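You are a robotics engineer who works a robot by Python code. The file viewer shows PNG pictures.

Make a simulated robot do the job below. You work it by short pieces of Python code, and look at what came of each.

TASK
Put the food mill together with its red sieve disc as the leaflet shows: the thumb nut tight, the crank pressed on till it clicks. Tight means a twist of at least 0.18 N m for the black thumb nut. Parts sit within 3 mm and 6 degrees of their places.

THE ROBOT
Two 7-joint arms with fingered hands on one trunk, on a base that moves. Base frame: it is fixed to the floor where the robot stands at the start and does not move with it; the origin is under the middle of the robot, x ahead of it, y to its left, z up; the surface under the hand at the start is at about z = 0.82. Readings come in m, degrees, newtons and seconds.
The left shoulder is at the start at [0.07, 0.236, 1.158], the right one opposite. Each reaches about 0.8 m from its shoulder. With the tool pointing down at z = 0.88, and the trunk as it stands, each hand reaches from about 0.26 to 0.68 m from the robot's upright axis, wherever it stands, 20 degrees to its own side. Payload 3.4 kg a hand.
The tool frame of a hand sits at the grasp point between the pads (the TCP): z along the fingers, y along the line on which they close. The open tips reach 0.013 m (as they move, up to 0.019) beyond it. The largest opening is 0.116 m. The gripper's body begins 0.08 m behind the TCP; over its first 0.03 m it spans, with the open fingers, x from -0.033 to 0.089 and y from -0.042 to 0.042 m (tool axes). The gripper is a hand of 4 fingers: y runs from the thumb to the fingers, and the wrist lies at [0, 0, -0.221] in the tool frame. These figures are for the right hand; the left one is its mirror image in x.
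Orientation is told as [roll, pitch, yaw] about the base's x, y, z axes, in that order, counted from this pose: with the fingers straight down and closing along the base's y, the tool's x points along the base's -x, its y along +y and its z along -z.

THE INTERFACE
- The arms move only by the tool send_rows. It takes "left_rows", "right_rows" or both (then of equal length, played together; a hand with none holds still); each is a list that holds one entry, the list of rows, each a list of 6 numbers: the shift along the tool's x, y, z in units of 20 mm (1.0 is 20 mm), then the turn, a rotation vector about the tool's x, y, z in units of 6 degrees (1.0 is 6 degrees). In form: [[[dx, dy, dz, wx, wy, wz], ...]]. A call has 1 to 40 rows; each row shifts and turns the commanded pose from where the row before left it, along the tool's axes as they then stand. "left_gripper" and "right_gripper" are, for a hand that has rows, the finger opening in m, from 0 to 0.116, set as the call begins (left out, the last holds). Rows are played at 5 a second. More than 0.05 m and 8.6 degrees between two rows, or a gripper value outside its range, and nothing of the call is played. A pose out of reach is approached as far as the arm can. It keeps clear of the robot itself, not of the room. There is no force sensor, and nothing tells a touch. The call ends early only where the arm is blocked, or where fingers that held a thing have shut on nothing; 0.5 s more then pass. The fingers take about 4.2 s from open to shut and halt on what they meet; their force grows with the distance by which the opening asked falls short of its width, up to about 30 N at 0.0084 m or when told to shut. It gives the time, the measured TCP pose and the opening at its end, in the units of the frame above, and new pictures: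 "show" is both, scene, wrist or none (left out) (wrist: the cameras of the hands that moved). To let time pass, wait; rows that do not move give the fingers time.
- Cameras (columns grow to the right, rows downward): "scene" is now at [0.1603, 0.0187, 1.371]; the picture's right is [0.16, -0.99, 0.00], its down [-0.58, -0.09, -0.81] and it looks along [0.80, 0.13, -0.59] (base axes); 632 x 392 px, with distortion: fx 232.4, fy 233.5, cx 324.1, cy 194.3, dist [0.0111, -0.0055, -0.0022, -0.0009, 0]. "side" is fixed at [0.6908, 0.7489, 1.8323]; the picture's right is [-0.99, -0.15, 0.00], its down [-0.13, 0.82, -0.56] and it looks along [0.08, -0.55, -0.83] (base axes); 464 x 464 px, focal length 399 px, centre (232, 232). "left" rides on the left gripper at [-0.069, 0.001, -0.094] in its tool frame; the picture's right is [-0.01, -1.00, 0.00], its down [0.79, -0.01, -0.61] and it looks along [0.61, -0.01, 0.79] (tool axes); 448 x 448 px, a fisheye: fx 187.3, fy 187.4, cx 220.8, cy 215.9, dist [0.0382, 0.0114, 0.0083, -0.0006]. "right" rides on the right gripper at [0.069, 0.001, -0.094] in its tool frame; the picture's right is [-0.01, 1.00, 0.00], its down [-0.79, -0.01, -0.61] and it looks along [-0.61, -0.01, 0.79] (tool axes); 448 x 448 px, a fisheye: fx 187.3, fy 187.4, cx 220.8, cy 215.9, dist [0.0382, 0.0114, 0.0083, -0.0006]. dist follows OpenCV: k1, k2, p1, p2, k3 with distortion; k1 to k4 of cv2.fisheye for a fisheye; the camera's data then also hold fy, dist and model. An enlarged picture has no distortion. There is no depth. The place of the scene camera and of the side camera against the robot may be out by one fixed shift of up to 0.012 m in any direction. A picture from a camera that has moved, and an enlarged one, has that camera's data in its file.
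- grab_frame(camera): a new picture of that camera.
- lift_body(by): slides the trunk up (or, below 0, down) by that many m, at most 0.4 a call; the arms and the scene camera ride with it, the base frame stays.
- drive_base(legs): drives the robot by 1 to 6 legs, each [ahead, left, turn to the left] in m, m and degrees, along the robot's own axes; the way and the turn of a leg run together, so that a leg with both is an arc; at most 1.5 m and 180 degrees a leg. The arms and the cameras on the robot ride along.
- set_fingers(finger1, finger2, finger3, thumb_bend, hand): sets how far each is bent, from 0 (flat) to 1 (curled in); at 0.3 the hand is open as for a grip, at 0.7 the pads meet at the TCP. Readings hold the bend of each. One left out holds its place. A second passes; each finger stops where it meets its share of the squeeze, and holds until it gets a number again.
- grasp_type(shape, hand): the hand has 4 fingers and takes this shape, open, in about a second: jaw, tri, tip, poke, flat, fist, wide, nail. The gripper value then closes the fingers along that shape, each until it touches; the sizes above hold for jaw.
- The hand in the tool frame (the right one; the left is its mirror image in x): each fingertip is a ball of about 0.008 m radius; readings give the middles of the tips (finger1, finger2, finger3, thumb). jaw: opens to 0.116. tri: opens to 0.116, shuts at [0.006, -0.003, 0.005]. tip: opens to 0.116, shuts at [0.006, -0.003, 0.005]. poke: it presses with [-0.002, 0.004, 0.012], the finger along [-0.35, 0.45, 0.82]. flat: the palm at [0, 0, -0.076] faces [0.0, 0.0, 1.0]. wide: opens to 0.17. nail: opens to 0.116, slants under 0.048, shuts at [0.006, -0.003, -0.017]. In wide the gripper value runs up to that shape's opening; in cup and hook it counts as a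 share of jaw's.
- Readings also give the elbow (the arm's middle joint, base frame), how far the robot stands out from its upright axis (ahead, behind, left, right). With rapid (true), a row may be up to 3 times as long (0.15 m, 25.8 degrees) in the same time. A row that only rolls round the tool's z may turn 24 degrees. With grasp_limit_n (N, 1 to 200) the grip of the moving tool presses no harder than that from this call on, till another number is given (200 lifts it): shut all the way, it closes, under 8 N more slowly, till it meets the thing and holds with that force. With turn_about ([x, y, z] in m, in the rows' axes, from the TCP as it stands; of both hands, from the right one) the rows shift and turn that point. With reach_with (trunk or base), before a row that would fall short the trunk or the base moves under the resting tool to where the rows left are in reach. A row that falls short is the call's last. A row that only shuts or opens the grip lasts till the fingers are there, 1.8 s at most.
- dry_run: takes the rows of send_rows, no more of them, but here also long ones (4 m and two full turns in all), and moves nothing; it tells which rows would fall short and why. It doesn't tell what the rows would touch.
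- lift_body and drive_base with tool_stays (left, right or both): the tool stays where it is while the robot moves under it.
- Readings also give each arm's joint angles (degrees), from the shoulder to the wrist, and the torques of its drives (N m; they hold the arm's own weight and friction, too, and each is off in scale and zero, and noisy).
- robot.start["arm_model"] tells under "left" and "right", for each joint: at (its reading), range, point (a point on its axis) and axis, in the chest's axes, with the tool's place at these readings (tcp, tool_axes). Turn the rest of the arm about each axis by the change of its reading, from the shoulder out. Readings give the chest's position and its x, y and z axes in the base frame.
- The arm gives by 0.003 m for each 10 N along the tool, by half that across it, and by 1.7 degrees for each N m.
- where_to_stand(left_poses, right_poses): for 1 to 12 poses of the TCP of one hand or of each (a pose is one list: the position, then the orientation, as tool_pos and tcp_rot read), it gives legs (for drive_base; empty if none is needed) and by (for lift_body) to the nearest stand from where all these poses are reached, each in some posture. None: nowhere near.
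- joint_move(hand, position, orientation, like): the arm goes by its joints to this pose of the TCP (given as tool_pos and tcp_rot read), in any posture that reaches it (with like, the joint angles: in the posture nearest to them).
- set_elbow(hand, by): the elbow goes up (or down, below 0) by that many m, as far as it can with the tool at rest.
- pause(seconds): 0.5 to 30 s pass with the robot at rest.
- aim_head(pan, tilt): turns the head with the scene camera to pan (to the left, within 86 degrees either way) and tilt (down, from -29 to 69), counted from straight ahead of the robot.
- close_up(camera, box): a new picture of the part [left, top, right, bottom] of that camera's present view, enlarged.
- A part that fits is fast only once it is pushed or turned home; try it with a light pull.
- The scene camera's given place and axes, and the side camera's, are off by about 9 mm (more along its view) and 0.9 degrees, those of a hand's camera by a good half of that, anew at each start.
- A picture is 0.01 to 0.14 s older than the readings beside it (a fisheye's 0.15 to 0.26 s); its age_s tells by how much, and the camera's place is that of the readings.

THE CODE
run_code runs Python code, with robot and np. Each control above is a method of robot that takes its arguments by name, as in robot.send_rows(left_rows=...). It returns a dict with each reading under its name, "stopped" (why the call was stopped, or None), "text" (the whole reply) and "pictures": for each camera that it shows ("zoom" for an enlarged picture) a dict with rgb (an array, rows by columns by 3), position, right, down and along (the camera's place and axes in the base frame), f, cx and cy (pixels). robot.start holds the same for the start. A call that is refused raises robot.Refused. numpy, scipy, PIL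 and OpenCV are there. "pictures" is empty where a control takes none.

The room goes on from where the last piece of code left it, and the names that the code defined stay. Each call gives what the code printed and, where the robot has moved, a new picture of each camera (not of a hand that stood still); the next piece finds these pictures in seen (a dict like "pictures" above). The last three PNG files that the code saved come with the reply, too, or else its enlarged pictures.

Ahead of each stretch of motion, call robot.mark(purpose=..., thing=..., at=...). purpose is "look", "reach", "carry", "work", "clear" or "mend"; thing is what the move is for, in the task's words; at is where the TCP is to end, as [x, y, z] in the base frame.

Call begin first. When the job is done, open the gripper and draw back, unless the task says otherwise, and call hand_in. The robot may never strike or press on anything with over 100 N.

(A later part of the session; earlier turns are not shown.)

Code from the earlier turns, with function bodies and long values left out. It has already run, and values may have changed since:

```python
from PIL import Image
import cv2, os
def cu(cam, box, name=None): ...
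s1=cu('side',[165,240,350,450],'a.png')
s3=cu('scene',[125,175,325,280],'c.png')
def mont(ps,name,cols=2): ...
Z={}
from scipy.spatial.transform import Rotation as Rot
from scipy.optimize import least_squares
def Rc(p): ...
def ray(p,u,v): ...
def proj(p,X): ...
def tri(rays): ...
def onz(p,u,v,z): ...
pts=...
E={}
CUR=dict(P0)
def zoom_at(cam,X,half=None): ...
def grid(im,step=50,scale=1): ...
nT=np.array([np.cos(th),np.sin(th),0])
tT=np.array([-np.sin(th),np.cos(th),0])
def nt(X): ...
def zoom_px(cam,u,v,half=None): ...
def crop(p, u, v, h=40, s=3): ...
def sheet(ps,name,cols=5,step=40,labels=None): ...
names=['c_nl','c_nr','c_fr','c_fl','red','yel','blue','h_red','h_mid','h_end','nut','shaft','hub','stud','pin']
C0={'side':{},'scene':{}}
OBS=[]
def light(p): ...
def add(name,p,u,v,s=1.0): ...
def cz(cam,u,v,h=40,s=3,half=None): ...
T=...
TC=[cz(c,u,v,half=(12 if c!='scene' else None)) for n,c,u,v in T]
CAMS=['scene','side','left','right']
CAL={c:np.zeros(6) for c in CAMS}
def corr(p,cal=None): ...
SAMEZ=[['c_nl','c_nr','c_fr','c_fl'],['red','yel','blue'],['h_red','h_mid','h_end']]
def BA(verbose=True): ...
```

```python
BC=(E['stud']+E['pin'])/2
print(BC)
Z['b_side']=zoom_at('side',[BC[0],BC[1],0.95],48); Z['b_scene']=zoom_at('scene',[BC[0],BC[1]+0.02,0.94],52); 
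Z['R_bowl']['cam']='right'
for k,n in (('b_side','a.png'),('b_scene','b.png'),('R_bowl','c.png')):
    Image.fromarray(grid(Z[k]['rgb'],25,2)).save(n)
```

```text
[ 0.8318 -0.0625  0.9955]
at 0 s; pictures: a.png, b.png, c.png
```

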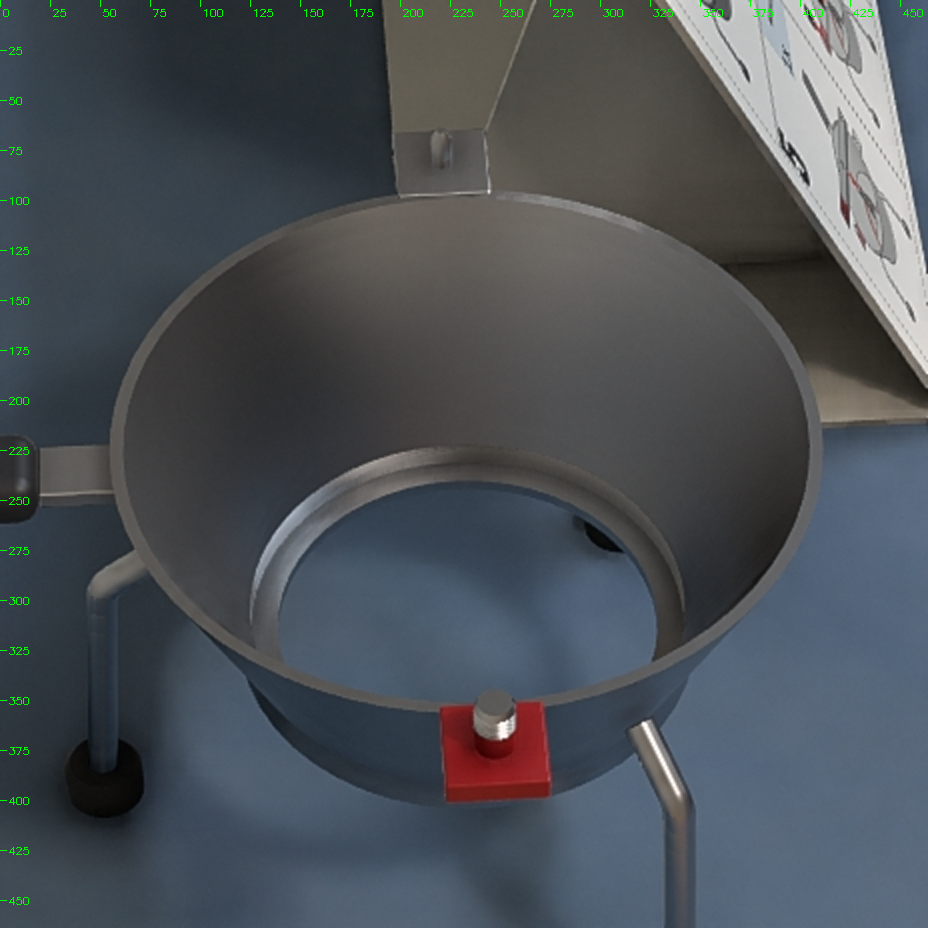

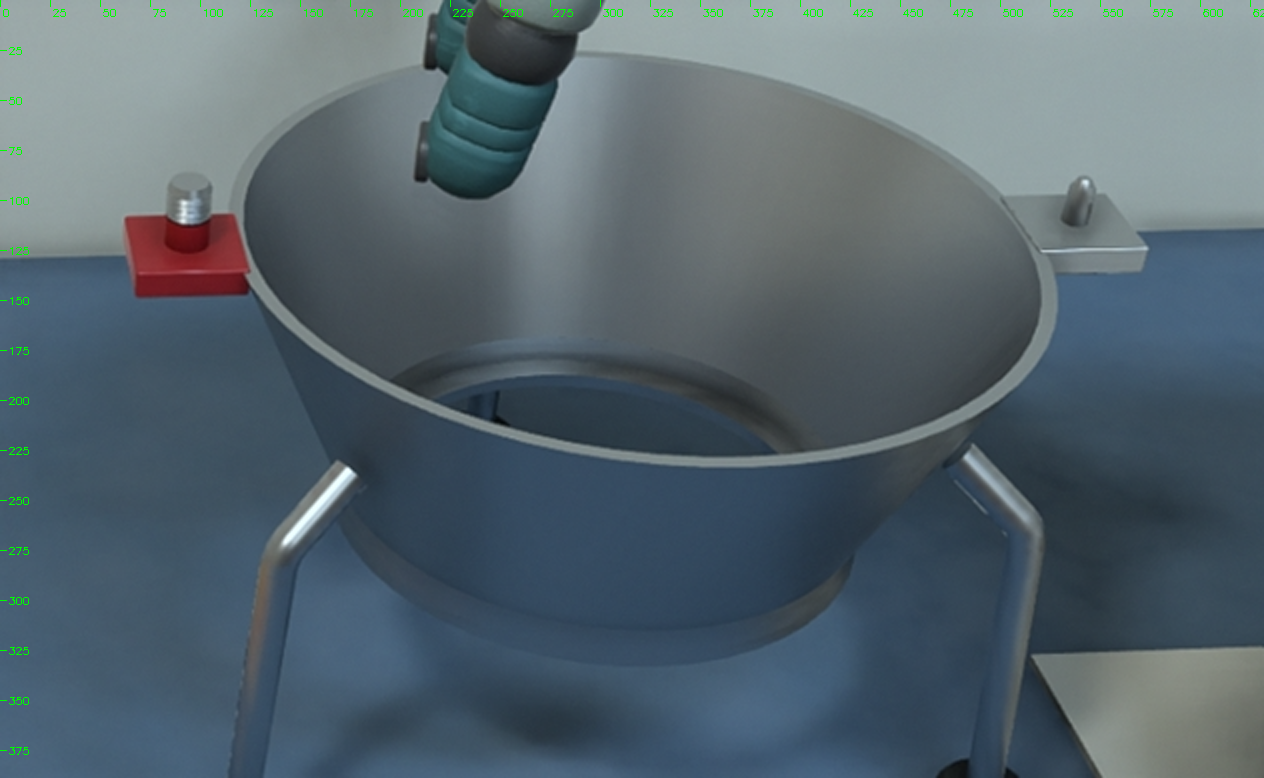

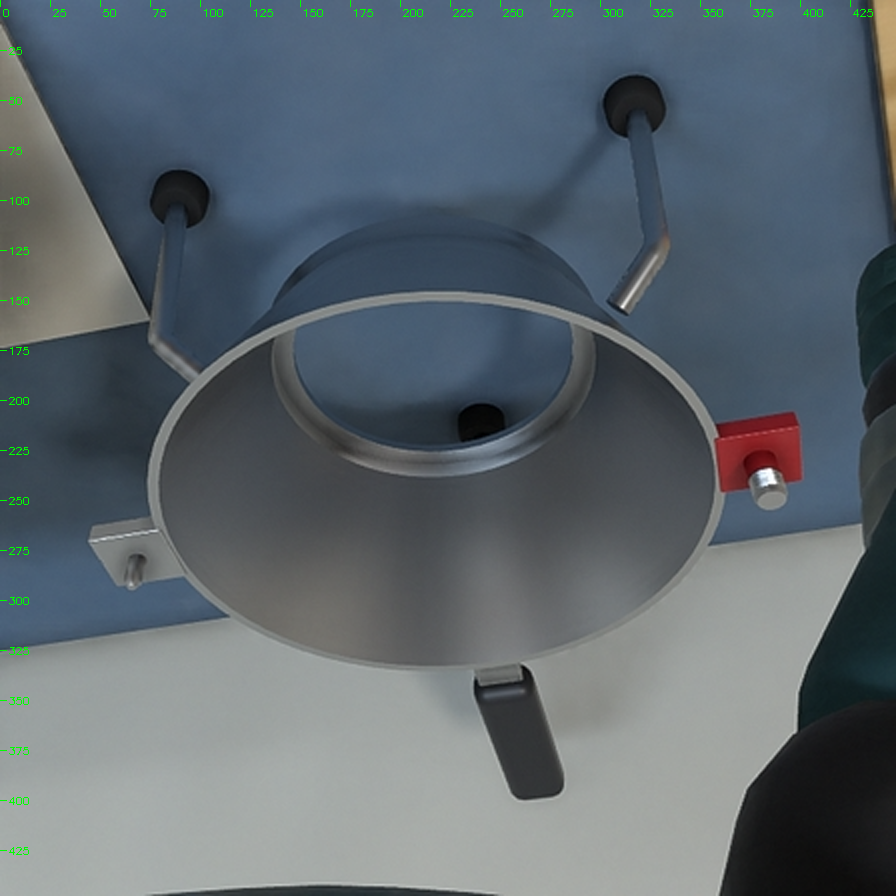

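```python
def fitcirc(obs,x0,fix=None):
    # obs: list of (pic,[(u,v)...]); x0=(x,y,z,r); fix: dict idx->value
    R=[ray(corr(p),u,v) for p,l in obs for u,v in l]
    fix=fix or {}
    free=[i for i in range(4) if i not in fix]
    def full(y):
        x=np.array(x0,float); x[free]=y
        for i,v in fix.items(): x[i]=v
        return x
    def res(y):
        x=full(y)
        return [np.linalg.norm((o+d*(x[2]-o[2])/d[2])[:2]-x[:2])-x[3] for o,d in R]
    S=least_squares(res,np.array(x0,float)[free]); return full(S.x),np.round(np.abs(S.fun).max(),5)
h=lambda l:[((u-.5)/2,(v-.5)/2) for u,v in l]
print('rim in',fitcirc([(Z['b_side'],h([(124,450),(809,450),(650,237),(600,683),(300,671)])),(Z['b_scene'],h([(245,210),(1042,295),(720,456)])),(Z['R_bowl'],h([(160,490),(440,302),(716,470)]))],[.83,-.06,.98,.1]))
print('ledge in',fitcirc([(Z['b_side'],h([(278,640),(466,481),(657,630),(340,525),(600,530)])),(Z['b_scene'],h([(560,375),(440,395),(760,432)])),(Z['R_bowl'],h([(294,350),(573,345),(432,450)]))],[.83,-.06,.9,.06]))
print('cone bottom',fitcirc([(Z['b_side'],h([(250,610),(466,446),(686,615)])),(Z['b_scene'],h([(575,337)])),(Z['R_bowl'],h([(271,355),(596,350),(432,477)]))],[.83,-.06,.9,.06]))
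print('lug',tri([ray(corr(Z['b_side']),*h([(543,702)])[0]),ray(corr(Z['b_scene']),*h([(249,272)])[0])]),tri([ray(corr(Z['b_side']),*h([(551,782)])[0]),ray(corr(Z['b_scene']),*h([(133,273)])[0]),ray(corr(Z['R_bowl']),*h([(801,426)])[0])]))
def circ(c,r,n=72,ax=None):
    a=np.linspace(0,2*np.pi,n+1)
    if ax is None: e1=np.array([1.,0,0]); e2=np.array([0,1.,0])
    else:
        ax=np.array(ax,float)/np.linalg.norm(ax); e1=np.cross(ax,[0,1,0]); e1/=np.linalg.norm(e1); e2=np.cross(ax,e1)
    return np.array(c,float)+r*(np.outer(np.cos(a),e1)+np.outer(np.sin(a),e2))
def overlay(p,curves,s=2,dots=True,step=25):
    im=grid(p['rgb'],step,s); q=corr(p)
    cols=[(0,255,0),(255,0,255),(0,255,255),(255,255,0),(255,128,0),(255,255,255)]
    for i,c in enumerate(curves):
        uv=(np.atleast_2d(proj(q,c))+.5)*s-.5
        for u,v in uv:
            if abs(u)<5000 and abs(v)<5000: cv2.circle(im,(int(round(u*16)),int(round(v*16))),14,cols[i%6],-1,cv2.LINE_AA,4)
    return im
def save(ims,name):
    if not isinstance(ims,list): ims=[ims]
    H=max(i.shape[0] for i in ims)
    Image.fromarray(np.hstack([np.pad(i,((0,H-i.shape[0]),(0,0),(0,0))) for i in ims])).save(name)
zb=E['c_nl'][2]
r=E['red']
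Z['d_side']=zoom_at('side',r-[0,-0.01,0.02]); Z['d_scene']=zoom_at('scene',r+[0,0.025,0])
cs=[circ(r,0.014,36),circ(r,0.0065,24),circ([r[0],r[1],zb+0.004],0.066),circ([r[0],r[1],zb],0.066),circ([r[0],r[1],zb+0.004],0.014,36)]
save(overlay(Z['d_side'],cs),'a.png'); save(overlay(Z['d_scene'],cs),'b.png')
```

```text
rim in (array([ 0.8316, -0.0623,  0.9793,  0.1044]), np.float64(0.00053))
ledge in (array([ 0.8321, -0.0622,  0.8944,  0.0609]), np.float64(0.00223))
cone bottom (array([ 0.8317, -0.0623,  0.9024,  0.0701]), np.float64(0.00028))
lug (array([0.7931, 0.0374, 0.9794]), [0.0002, 0.0002]) (array([0.7863, 0.0668, 0.9799]), [0.0004, 0.0003, 0.0001])
at 0 s; pictures: a.png, b.png
```

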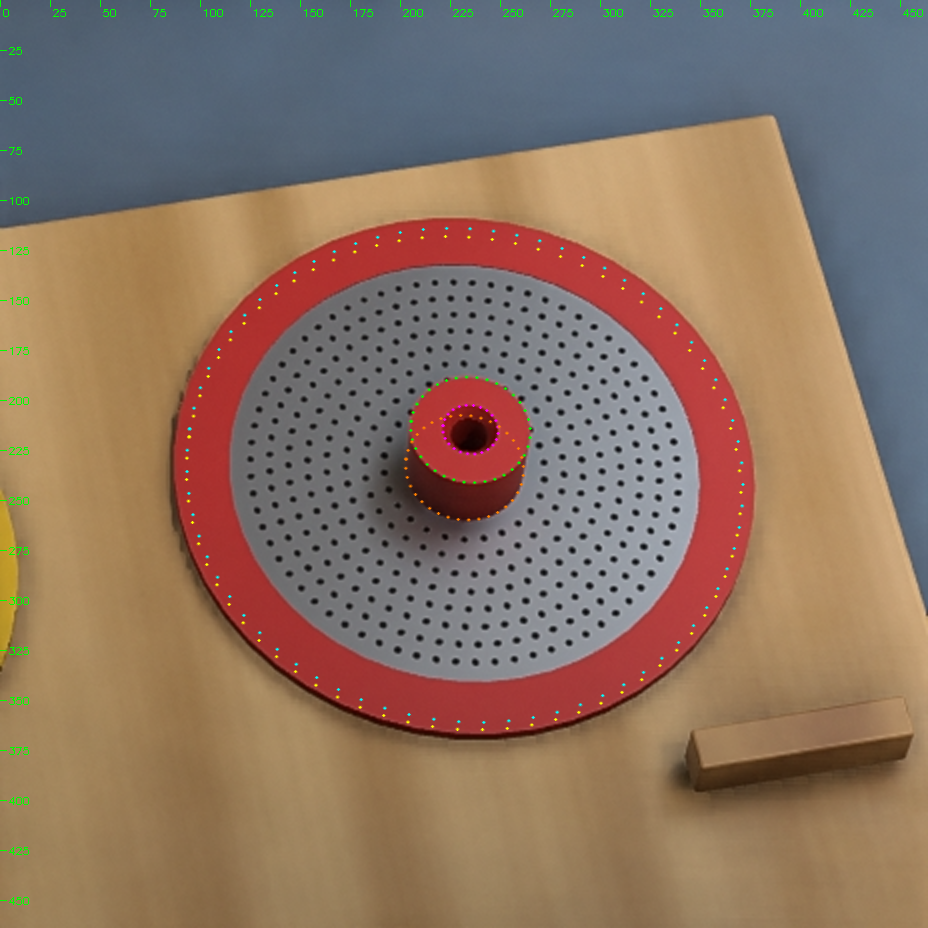

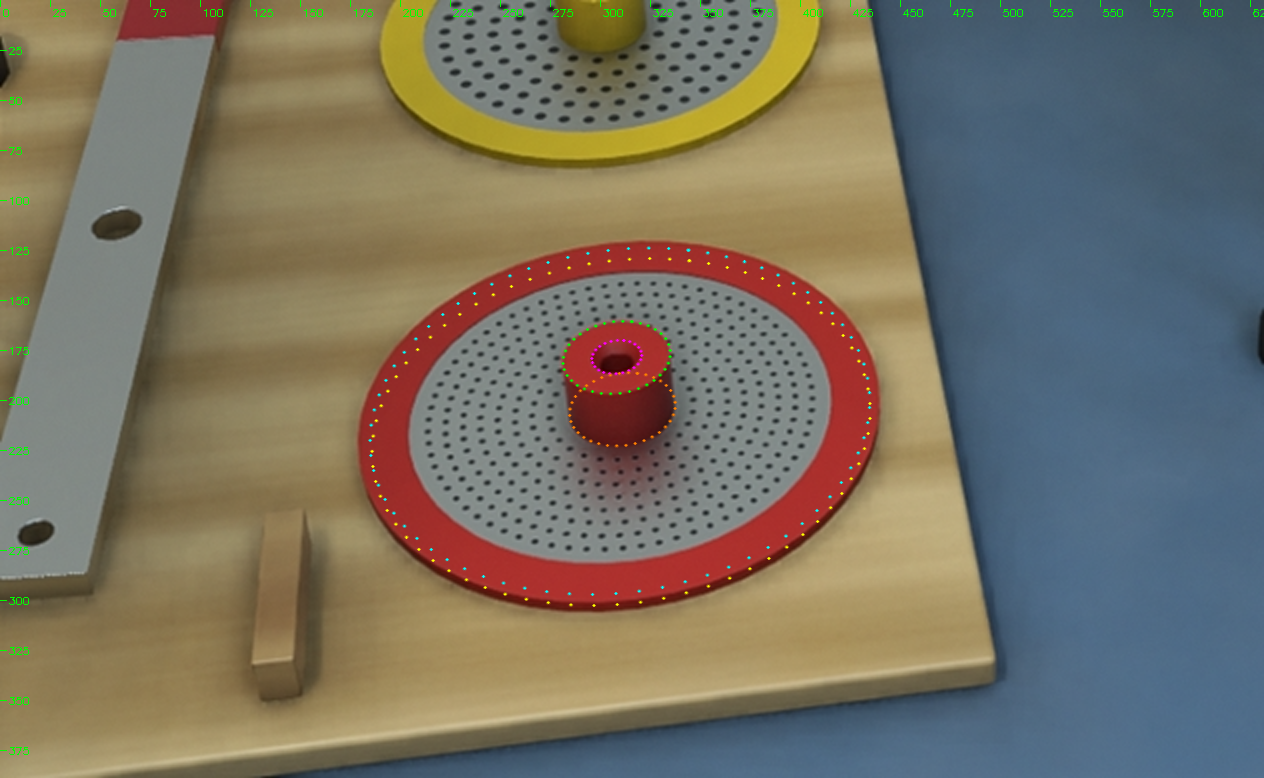

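```python
for k in list(Z):
    if k.startswith('sc_'): Z[k]['cam']='scene'
    if k.startswith('sd_'): Z[k]['cam']='side'
    if k[0]=='L': Z[k]['cam']='left'
    if k[0]=='R': Z[k]['cam']='right'
s=E['shaft']
Z['R_blade']=zoom_px('right',408,180,24); Z['R_spr']=zoom_px('right',381,181,12); Z['R_crank']=zoom_px('right',416,138,14)
def at(p,z): return [p[0],p[1],z]
cs=[circ(s,0.0045,18),circ(at(s,0.934),0.006,18),circ(at(s,0.875),0.006,18),circ(at(s,0.875),0.017,36),circ(at(s,0.855),0.017,36),circ(at(s,0.835),0.066,72)]
save([overlay(Z['sc_blade'],cs)],'a.png'); save([overlay(Z['R_blade'],cs)],'b.png')
Z['sc_spr']=zoom_px('scene',219,217);Z['sd_spr']=zoom_px('side',261,345)
SP=[cz('scene',219,217,70,3),cz('side',261,345,70,3),Z['R_spr'],zoom_px('left',215,16,10)]
sheet(SP,'c.png',2)
```

```text
at 0 s; pictures: a.png, b.png, c.png
```

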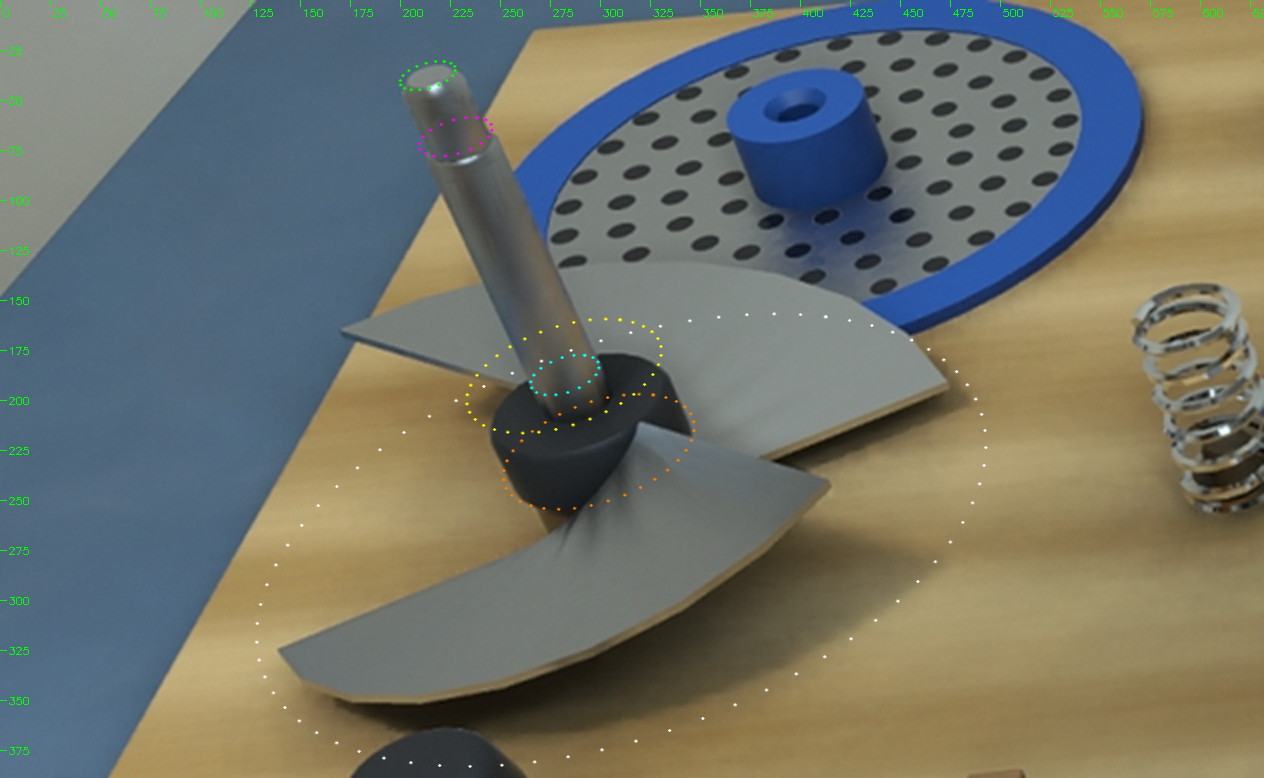

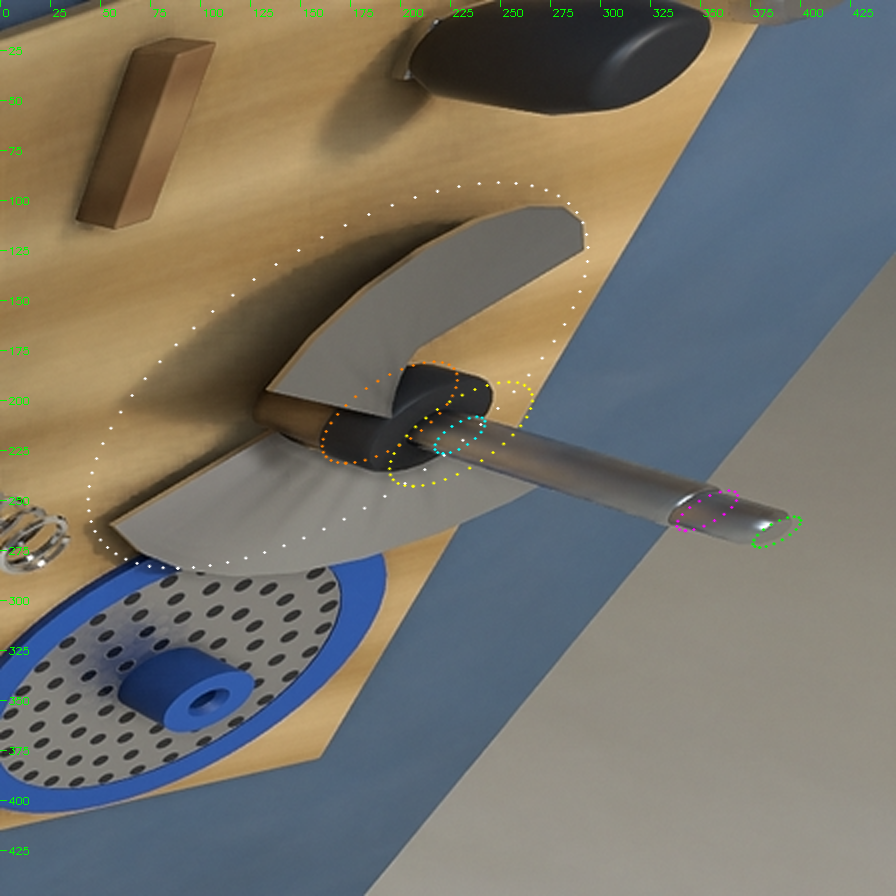

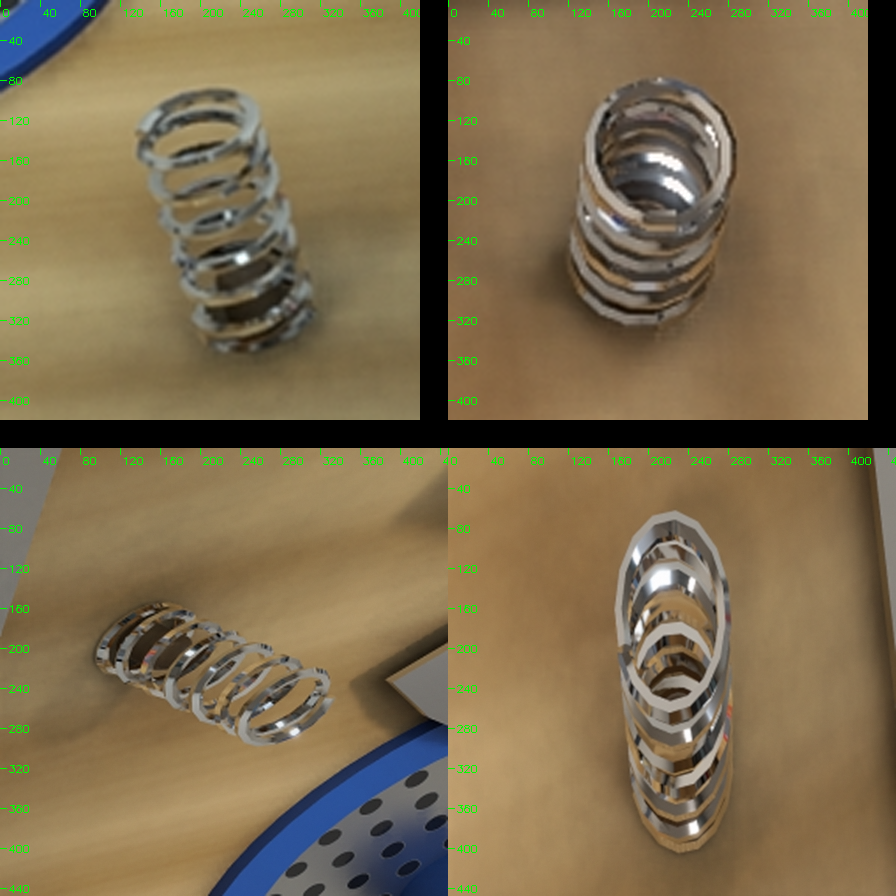

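```python
def T3(*obs): return tri([ray(corr(p),*uv) for p,uv in obs])
print('spr top',T3((SP[0],(198,122)),(SP[1],(214,149)),(SP[2],(283,256)),(SP[3],(223,163))))
print('spr top circ',fitcirc([(SP[1],[(138,150),(289,150),(212,77)]),(SP[3],[(168,160),(278,165),(225,63),(222,263)]),(SP[0],[(205,88),(259,112)])],[.67,.41,.87,.01]))
print('spr bot circ',fitcirc([(SP[1],[(120,255),(195,326)]),(SP[3],[(232,402),(185,345)]),(SP[0],[(250,351),(314,315)]),(SP[2],[(93,207),(150,153)])],[.67,.41,.83,.01],{2:zb}))
E['spr']=T3((SP[0],(198,122)),(SP[1],(214,149)),(SP[2],(283,256)),(SP[3],(223,163)))[0]
H=lambda u,v:((u-.5)/2,(v-.5)/2)
for nm,o in dict(A=[(Z['sc_blade'],H(947,384)),(Z['sd_blade'],(108,108)),(Z['R_blade'],H(112,524))],B=[(Z['sc_blade'],H(341,330)),(Z['sd_blade'],(181,430))],C=[(Z['sc_blade'],H(829,481)),(Z['sd_blade'],(294,53)),(Z['R_blade'],H(270,390))],D=[(Z['sc_blade'],H(278,650)),(Z['sd_blade'],(363,410)),(Z['R_blade'],H(584,249))]).items():
    X,e=T3(*o); d=X-s; print(nm,X,e,np.hypot(d[0],d[1]),np.degrees(np.arctan2(d[1],d[0])))
print('blade hub top',fitcirc([(Z['sd_blade'],[(189,236),(289,236),(240,284)]),(Z['sc_blade'],h([(490,428),(620,353),(540,456)])),(Z['R_blade'],h([(492,395),(385,471)]))],[.63,.52,.865,.015]))
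print('blade hub bot',fitcirc([(Z['sc_blade'],h([(560,510)])),(Z['R_blade'],h([(322,440)]))],[.63,.52,.855,.015],{0:s[0],1:s[1],3:0.0151}))
print('knob',T3((Z['sd_crank'],(238,112)),(Z['sc_crank'],(402,118)),(Z['L1'],(287,264))))
n=E['nut']; hb=E['hub']
cs=[circ(n,0.013,24),circ(at(n,n[2]-0.002),0.015,36),circ(at(n,zb),0.015,36)]
cs2=[circ(hb,0.0115,24),circ(at(hb,hb[2]-0.003),0.014,36),circ(at(hb,zb),0.014,36)]
u=(E['h_red']-E['h_end']); u[2]=0; u/=np.linalg.norm(u); w=np.array([-u[1],u[0],0]); print('bar ang',np.degrees(np.arctan2(u[1],u[0])), 'lug ang',np.degrees(np.arctan2(*(E['stud']-E['pin'])[1::-1])))
def line(a,b,n=30): return np.linspace(np.array(a,float),np.array(b,float),n)
def barcurves(c,u,W=0.014,L=0.137,t=0.008,up=np.array([0,0,1.])):
    w=np.cross(up,u); cs=[]
    for dz in (0,-t):
        k=[c+a*L*u+b*W*w+dz*up for a,b in((1,1),(1,-1),(-1,-1),(-1,1))]
        cs.append(np.vstack([line(k[0],k[1],8),line(k[1],k[2],50),line(k[2],k[3],8),line(k[3],k[0],50)]))
    cs.append(np.vstack([circ(c,0.0072,16,up),circ(c+0.1207*u,0.0072,16,up),circ(c-0.1207*u,0.0045,12,up)]))
    return cs
bc=barcurves(E['h_mid'],u)
save([overlay(Z['sc_mid'],cs+bc)],'a.png'); save([overlay(Z['sc_crank'],cs2,1),overlay(Z['R_crank'],cs2,1)],'b.png'); save(overlay(Z['sd_mid'],cs+bc),'c.png')
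```

```text
spr top (array([0.6692, 0.4124, 0.8749]), [0.0007, 0.0003, 0.0011, 0.0007])
spr top circ (array([0.6692, 0.4126, 0.8754, 0.0102]), np.float64(0.00047))
spr bot circ (array([0.6696, 0.413 , 0.8286, 0.0098]), np.float64(0.00119))
A [0.6786 0.481  0.838 ] [0.0003, 0.0001, 0.0003] 0.062413084219830786 -41.53168511704237
B [0.6443 0.5832 0.8673] [0.0001, 0.0001] 0.06208089839992374 78.47370865316672
C [0.6196 0.4609 0.867 ] [0.0003, 0.0002, 0.0003] 0.0626675890378648 -101.31114173165764
D [0.585  0.5632 0.8386] [0.0001, 0.0, 0.0001] 0.06215822722470385 138.9259123043158
blade hub top (array([0.632 , 0.5217, 0.8671, 0.0156]), np.float64(0.00077))
blade hub bot (array([0.6319, 0.5223, 0.8528, 0.0151]), np.float64(0.0))
knob (array([0.5272, 0.4744, 0.8815]), [0.0006, 0.0006, 0.0011])
bar ang 15.23045906188804 lug ang 103.06667049875777
at 0 s; pictures: a.png, b.png, c.png
```

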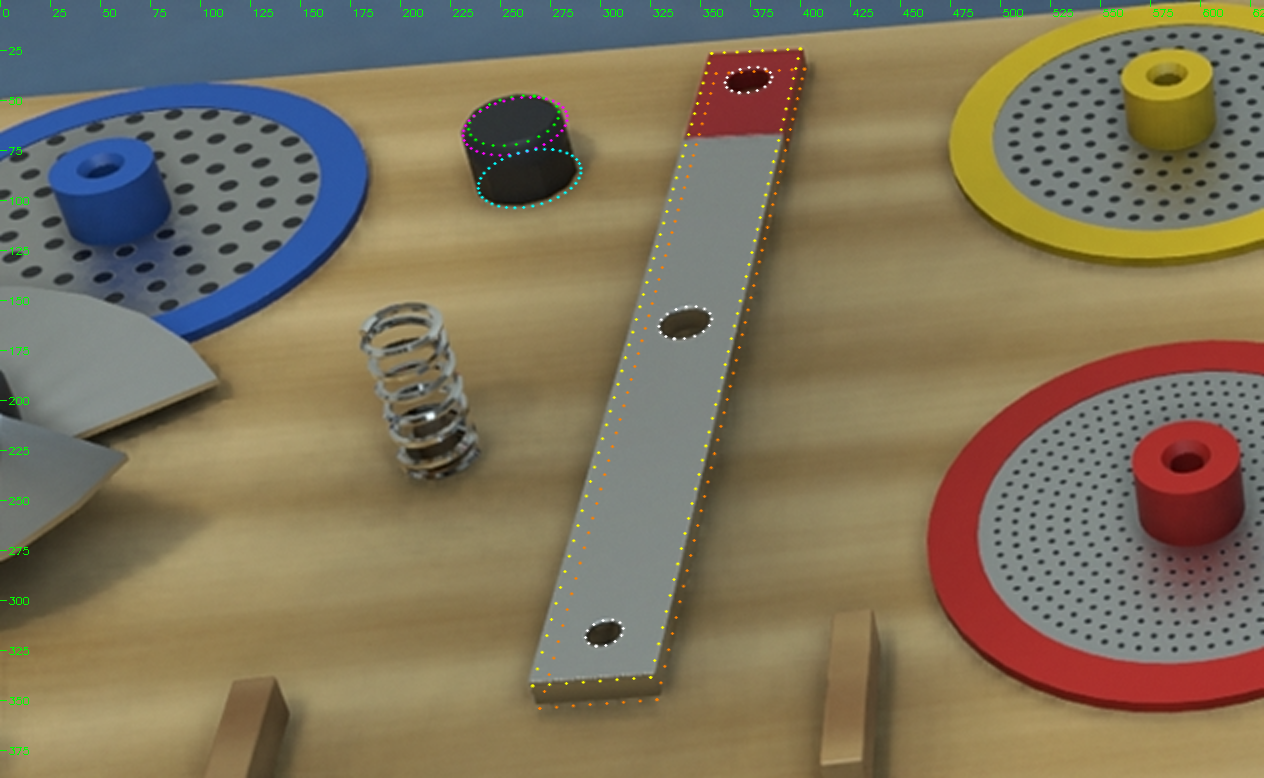

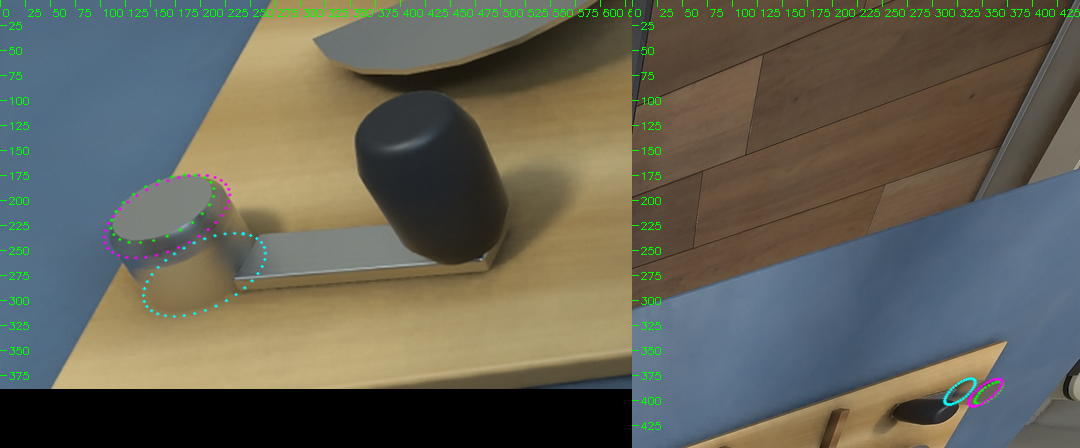

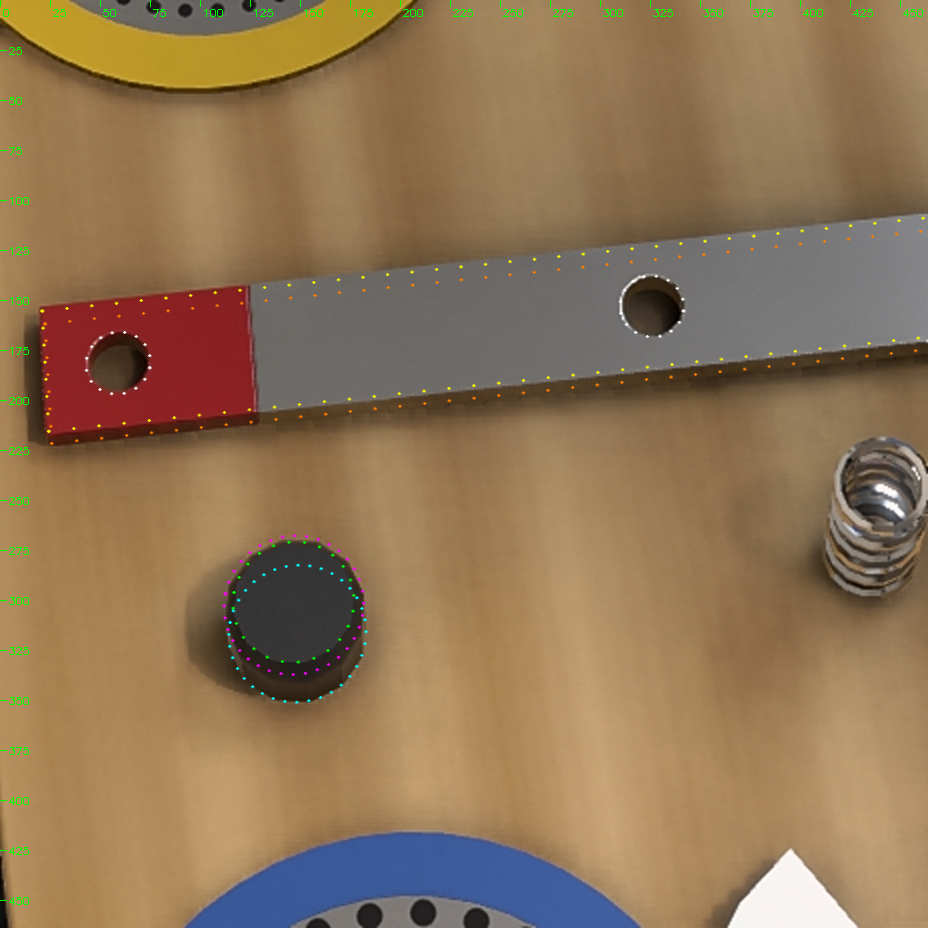

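```python
R0=np.diag([-1.,1,-1])
def Rtool(rpy): return Rot.from_euler('xyz',rpy,degrees=True).as_matrix()@R0
def Ryaw(y): return Rtool([0,0,y])
def rows_between(poses):
    rows=[]
    for (p0,Ra),(p1,Rb) in zip(poses[:-1],poses[1:]):
        d=Ra.T@(np.array(p1)-np.array(p0))/0.02; w=np.degrees(Rot.from_matrix(Ra.T@Rb).as_rotvec())/6
        rows.append([float(x) for x in list(d)+list(w)])
    return rows
BC=np.array([0.8317,-0.0623,0.9794])
def test_stand(phi,n_ax,t_sh,seq):
    hd=12.9-phi; Rz=Rot.from_euler('z',hd,degrees=True).as_matrix()
    sh=Rz@np.array([0.07,0.236,0]); ax=n_ax*nT+(t_sh-sh@tT)*tT
    poses=[(np.array(robot.start['left_tool_pos']),Ryaw(0))]; y0=0
    for p,y in seq:
        pp=Rz.T@(np.array(p)-ax); y=y-hd
        if abs(y-y0)>170: poses.append(((pp+poses[-1][0])/2,Ryaw((y+y0)/2)))
        poses.append((pp,Ryaw(y))); y0=y
    r=robot.dry_run(left_rows=[rows_between(poses)])
    print(phi,ax,hd,r['text'])
    return r
seq1=[(at(E['red'],0.95),40),(at(E['red'],0.845),40),(at(E['red'],1.04),40),(at(BC,1.04),20),(at(BC,0.91),20),(at(BC,1.04),20),(at(s,1.04),70),(at(s,0.93),70),(at(s,1.1),70),(at(BC,1.11),70),(at(BC,0.99),70),(at(BC,1.05),70),(at(E['spr'],0.87),70)]
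seq2=[(at(E['h_mid'],0.95),15),(at(E['h_mid'],0.84),15),(at(BC,1.05),103),(at(n,0.95),200),(at(n,0.845),200),(at(E['stud'],1.03),230),(at(E['stud'],1.0),-70)]
seq3=[(at(E['stud'],1.03),-70),(at(hb,0.95),105),(at(hb,0.845),105),(at(hb,1.0),105),(at(BC,1.06),13),(at(BC,1.0),13)]
for q in (seq1,seq2,seq3): r=test_stand(52,0.14,0.055,q)
print(r.keys())
lf=cu('scene',[526,208,560,240]); 
src=np.float32([[0,0],[1,0],[1,1],[0,1]]); save(grid(lf['rgb'],25,2),'a.png')
```

```text
52 [ 0.1443 -0.003   0.    ] -39.1 every row is in reach
left fingertips at the last pose, as now bent (base frame): [[0.075, 0.648, 0.866], [0.088, 0.612, 0.866], [0.212, 0.655, 0.866], [0.2, 0.691, 0.866]]
52 [ 0.1443 -0.003   0.    ] -39.1 left hand would fall short: row 6, 7 (row 6: joint 7 at its end (1 is at the shoulder); short by 0.106 m and 8.0 degrees; another posture of the arm reaches the last pose; with reach_with the robot looks for a place from which the rows are in reach)
left fingertips at the last pose, as now bent (base frame): [[0.524, 0.506, 0.996], [0.492, 0.526, 0.996], [0.424, 0.412, 0.996], [0.456, 0.393, 0.996]]
52 [ 0.1443 -0.003   0.    ] -39.1 left hand would fall short: row 5, 6 (row 5: joint 1, 6 at its end (1 is at the shoulder); short by 0.031 m and 0.0 degrees; another posture of the arm reaches the last pose; with reach_with the robot looks for a place from which the rows are in reach)
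left fingertips at the last pose, as now bent (base frame): [[0.529, 0.441, 0.996], [0.506, 0.411, 0.996], [0.61, 0.33, 0.996], [0.633, 0.36, 0.996]]
dict_keys(['stopped', 'text', 'left hand would fall short', 'left fingertips at the last pose, as now bent (base frame)', 'pictures'])
at 0 s; pictures: scene, side, a.png
```

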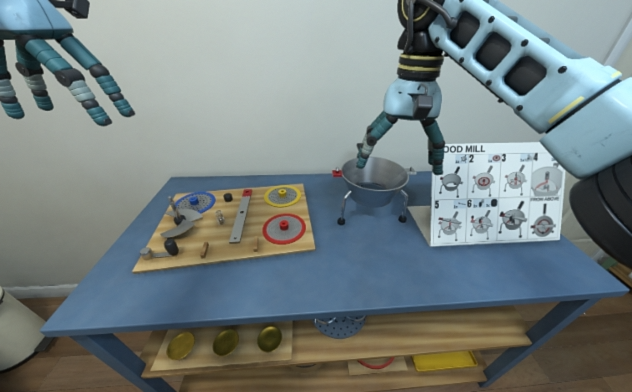

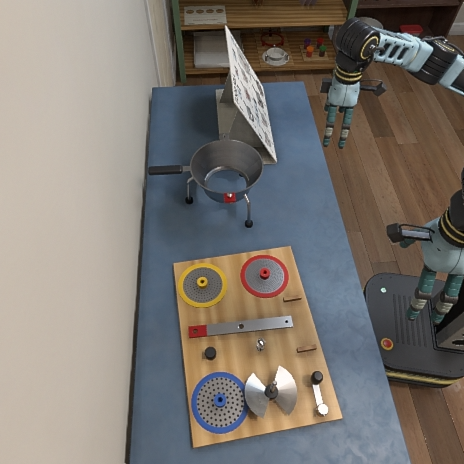

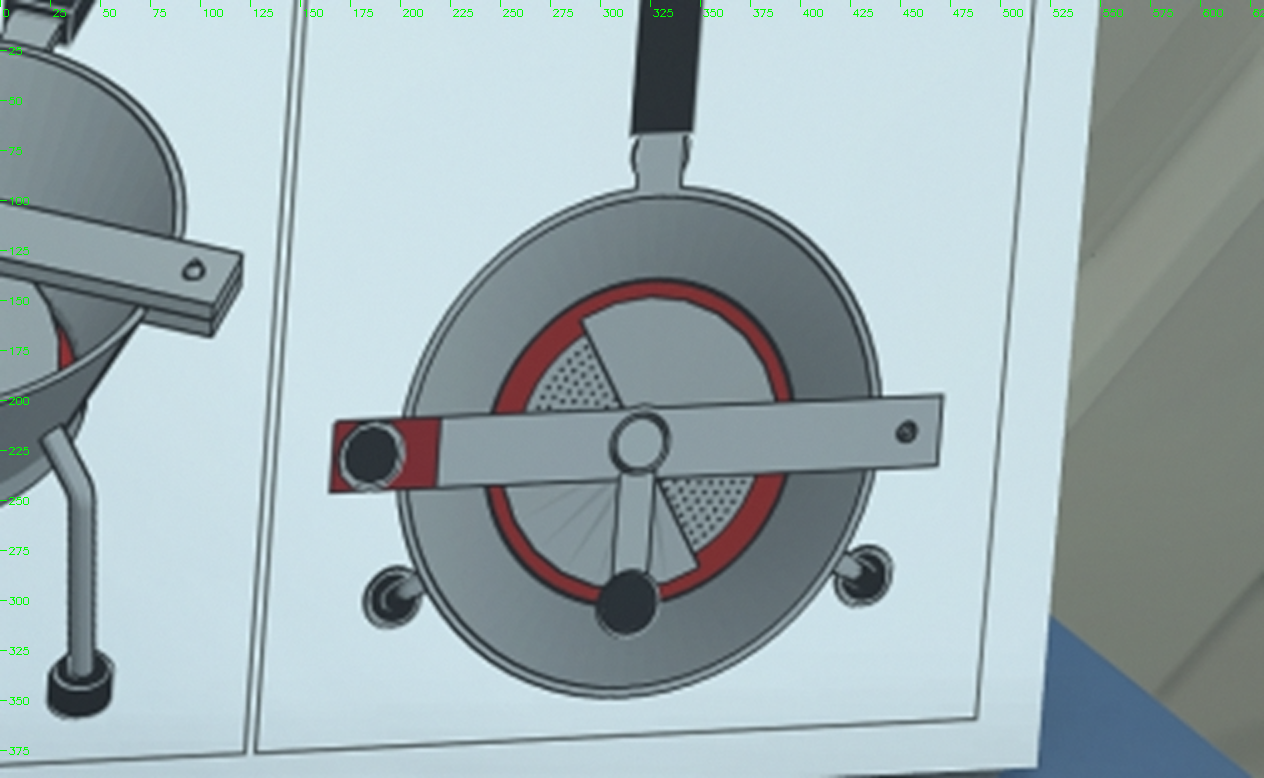

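```python
AM=robot.start['arm_model']['left']
Q0=np.array(AM['at']); RNG=np.array(AM['range']); PT=np.array(AM['point']); AX=np.array(AM['axis']); AX/=np.linalg.norm(AX,axis=1)[:,None]
def fk(q):
    R=np.eye(3); t=np.zeros(3); pts=[]; axs=[]
    for i in range(7):
        pts.append(R@PT[i]+t); axs.append(R@AX[i])
        Ri=Rot.from_rotvec(AX[i]*np.radians(q[i]-Q0[i])).as_matrix()
        t=t+R@(PT[i]-Ri@PT[i]); R=R@Ri
    return R@np.array(AM['tcp'])+t, R@np.array(AM['tool_axes']).T, np.array(pts), np.array(axs)
def ik(p,Rt,q0,swivel):
    # swivel: 0 elbow outward (left) level, +90 up, -90 down
    S=PT[1]; W=p-Rt[:,2]*0.221; a=(W-S)/np.linalg.norm(W-S); l=np.cross([0,0,1],a); l/=np.linalg.norm(l); up=np.cross(a,l)
    def res(q):
        P,R,pts,_=fk(q); e=pts[3]-S
        sw=np.degrees(np.arctan2(e@up,e@l))
        return np.r_[(P-p)*1000,np.degrees(Rot.from_matrix(Rt.T@R).as_rotvec()),(sw-swivel)*0.1]
    s_=least_squares(res,q0); return np.round(s_.x),round(s_.cost,2)
def stand(phi,n_ax,t_sh):
    hd=12.9-phi; Rz=Rot.from_euler('z',hd,degrees=True).as_matrix()
    sh=Rz@np.array([0.07,0.236,0]); return n_ax*nT+(t_sh-sh@tT)*tT,hd,Rz
ax,hd,Rz=stand(52,0.14,0.055)
keyp=dict(disc=(at(E['red'],0.845),40),disc_up=(at(E['red'],1.03),40),bowl_lo=(at(BC,0.91),20),bowl_hi=(at(BC,1.09),30),blade=(at(s,0.93),70),blade_hi=(at(s,1.0),70),spr=(at(E['spr'],0.87),70),bar=(at(E['h_mid'],0.84),15),nut=(at(n,0.845),180),stud=(at(E['stud'],1.0),60),crank=(at(hb,0.845),105))
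for zc in (1.158,):
  for sw in (-30,0,30):
    print('swivel',sw)
    for k,(p,y) in keyp.items():
        pp=Rz.T@(np.array(p)-ax)-[0.0025,0,zc]
        print('  ',k,ik(pp,Ryaw(y-hd),np.array([60,50,-60,50,0,90,-30.]),sw))
```

```text
swivel -30
   disc (array([ 145.,  132., -137.,  116., -121.,  104.,  -16.]), np.float64(0.0))
   disc_up (array([ 142.,  113., -111.,  116.,  -95.,  123.,   -5.]), np.float64(0.0))
   bowl_lo (array([  64.,   43.,  -47.,   62., -118.,  101.,  -22.]), np.float64(0.0))
   bowl_hi (array([  92.,   40.,  -58.,   51., -111.,  117.,  -15.]), np.float64(0.0))
   blade (array([ 119.,  135.,  -89.,   79., -115.,  107.,  -40.]), np.float64(0.0))
   blade_hi (array([ 111.,  130.,  -78.,   78., -111.,  114.,  -39.]), np.float64(0.0))
   spr (array([ 131.,  138., -108.,   96., -118.,  104.,  -22.]), np.float64(0.0))
   bar (array([ 142.,  130., -122.,   88., -121.,   99.,  -71.]), np.float64(0.0))
   nut (array([ 162.,  112., -137.,   47., -121.,   92.,   74.]), np.float64(0.0))
   stud (array([  56.,   64.,  -31.,   83., -109.,  115.,   17.]), np.float64(0.0))
   crank (array([ 122.,  159.,  -91.,   91., -121.,  100.,  -16.]), np.float64(0.0))
swivel 0
   disc (array([ 107.,  115., -119.,  116., -102.,   81.,   -7.]), np.float64(0.0))
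   disc_up (array([ 73., 115., -61., 116., -78.,  99.,  -7.]), np.float64(0.0))
   bowl_lo (array([ 86.,  49., -88.,  62., -92.,  87., -19.]), np.float64(0.0))
   bowl_hi (array([110.,  43., -96.,  51., -83., 105., -13.]), np.float64(0.0))
   blade (array([ 91., 135., -91.,  79., -91.,  89., -36.]), np.float64(0.0))
   blade_hi (array([ 82., 134., -79.,  78., -86.,  96., -37.]), np.float64(0.0))
   spr (array([  99.,  131., -104.,   96.,  -96.,   84.,  -15.]), np.float64(0.0))
   bar (array([ 108.,  119., -115.,   88.,  -98.,   81.,  -64.]), np.float64(0.0))
   nut (array([ 134.,  103., -137.,   47.,  -94.,   81.,   77.]), np.float64(0.0))
   stud (array([ 108.,   73., -102.,   83.,  -85.,   96.,   19.]), np.float64(0.0))
   crank (array([  99.,  156., -103.,   91.,  -98.,   81.,  -10.]), np.float64(0.0))
swivel 30
   disc (array([ 38., 113., -69., 116., -85.,  57.,  -5.]), np.float64(0.0))
   disc_up (array([ 35., 132., -43., 116., -59.,  76., -15.]), np.float64(0.0))
   bowl_lo (array([ 108.,   44., -130.,   62.,  -65.,   73.,  -22.]), np.float64(0.0))
   bowl_hi (array([ 125.,   37., -133.,   51.,  -57.,   93.,  -17.]), np.float64(0.0))
   blade (array([ 62., 134., -93.,  79., -66.,  72., -40.]), np.float64(0.0))
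   blade_hi (array([ 55., 137., -83.,  78., -61.,  79., -42.]), np.float64(0.0))
   spr (array([ 62., 127., -94.,  96., -74.,  63., -17.]), np.float64(0.0))
   bar (array([ 59., 114., -91.,  88., -75.,  61., -65.]), np.float64(0.0))
   nut (array([ 61.,  96., -93.,  47., -65.,  70.,  75.]), np.float64(0.0))
   stud (array([ 147.,   58., -159.,   83.,  -61.,   78.,   14.]), np.float64(0.0))
   crank (array([  75.,  149., -112.,   91.,  -76.,   61.,  -11.]), np.float64(0.0))
at 0 s; pictures: none, as the robot has not moved
```

```python
def test_stand(phi,n_ax,t_sh,seq,dz=0):
    ax,hd,Rz=stand(phi,n_ax,t_sh)
    poses=[(np.array(robot.start['left_tool_pos']),Ryaw(0))]; y0=0
    for p,y in seq:
        pp=Rz.T@(np.array(p)-ax)-[0,0,dz]; y=y-hd
        if abs(y-y0)>170: poses.append(((pp+poses[-1][0])/2,Ryaw((y+y0)/2)))
        poses.append((pp,Ryaw(y))); y0=y
    r=robot.dry_run(left_rows=[rows_between(poses)])
    return r['text'].split('\n')[0][:150]
st=E['stud']
A=[(at(E['red'],0.95),40),(at(E['red'],0.845),40),(at(E['red'],1.03),40),(at(BC,1.03),20),(at(BC,0.91),20),(at(BC,1.03),20)]
seqs=dict(blade=A+[(at(s,1.0),70),(at(s,0.93),70),(at(s,1.03),70),(at(BC,1.10),35),(at(BC,0.99),35)],
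 bar=A+[(at(E['h_mid'],0.95),15),(at(E['h_mid'],0.84),15),(at(E['h_mid'],1.0),15),(at(BC,1.05),103),(at(BC,0.99),103)],
 nut=A+[(at(n,0.95),180),(at(n,0.845),180),(at(n,0.95),180),(at(st,1.03),200),(at(st,1.0),-100)],
 crank=A+[(at(hb,0.95),105),(at(hb,0.845),105),(at(hb,0.95),105),(at(st,1.06),30),(at(BC,1.05),13),(at(BC,1.0),13)])
for cfg in [(52,0.14,0.055),(45,0.145,0.06),(40,0.145,0.065)]:
    print(cfg,stand(*cfg)[:2])
    for k,q in seqs.items(): print('  ',k,test_stand(*cfg,q))
```

```text
(52, 0.14, 0.055) (array([ 0.1443, -0.003 ,  0.    ]), -39.1)
   blade every row is in reach
   bar every row is in reach
   nut every row is in reach
   crank left hand would fall short: row 7, 8, 9, 10 (row 7: joint 2, 6 at its end (1 is at the shoulder); short by 0.165 m and 20.0 degrees; another posture o
(45, 0.145, 0.06) (array([ 0.1542, -0.0236,  0.    ]), -32.1)
   blade left hand would fall short: row 5, 9, 10 (row 5: joint 1, 2 at its end (1 is at the shoulder); short by 0.029 m and 0.0 degrees; another posture of th
   bar left hand would fall short: row 5 (row 5: joint 1, 2 at its end (1 is at the shoulder); short by 0.029 m and 0.0 degrees; another posture of the arm r
   nut left hand would fall short: row 5 (row 5: joint 1, 2 at its end (1 is at the shoulder); short by 0.029 m and 0.0 degrees; another posture of the arm r
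   crank left hand would fall short: row 5 (row 5: joint 1, 2 at its end (1 is at the shoulder); short by 0.029 m and 0.0 degrees; another posture of the arm r
(40, 0.145, 0.065) (array([ 0.1571, -0.0366,  0.    ]), -27.1)
   blade left hand would fall short: row 4, 5, 6, 9, 10, 11 (row 4: joint 1, 2 at its end (1 is at the shoulder); short by 0.02 m and 1.0 degrees; another post
   bar left hand would fall short: row 4, 5, 6, 10, 11 (row 4: joint 1, 2 at its end (1 is at the shoulder); short by 0.02 m and 1.0 degrees; another posture
   nut left hand would fall short: row 4, 5, 6 (row 4: joint 1, 2 at its end (1 is at the shoulder); short by 0.02 m and 1.0 degrees; another posture of the 
   crank left hand would fall short: row 4, 5, 6, 11, 12 (row 4: joint 1, 2 at its end (1 is at the shoulder); short by 0.02 m and 1.0 degrees; another posture
at 0 s; pictures: scene, side
```

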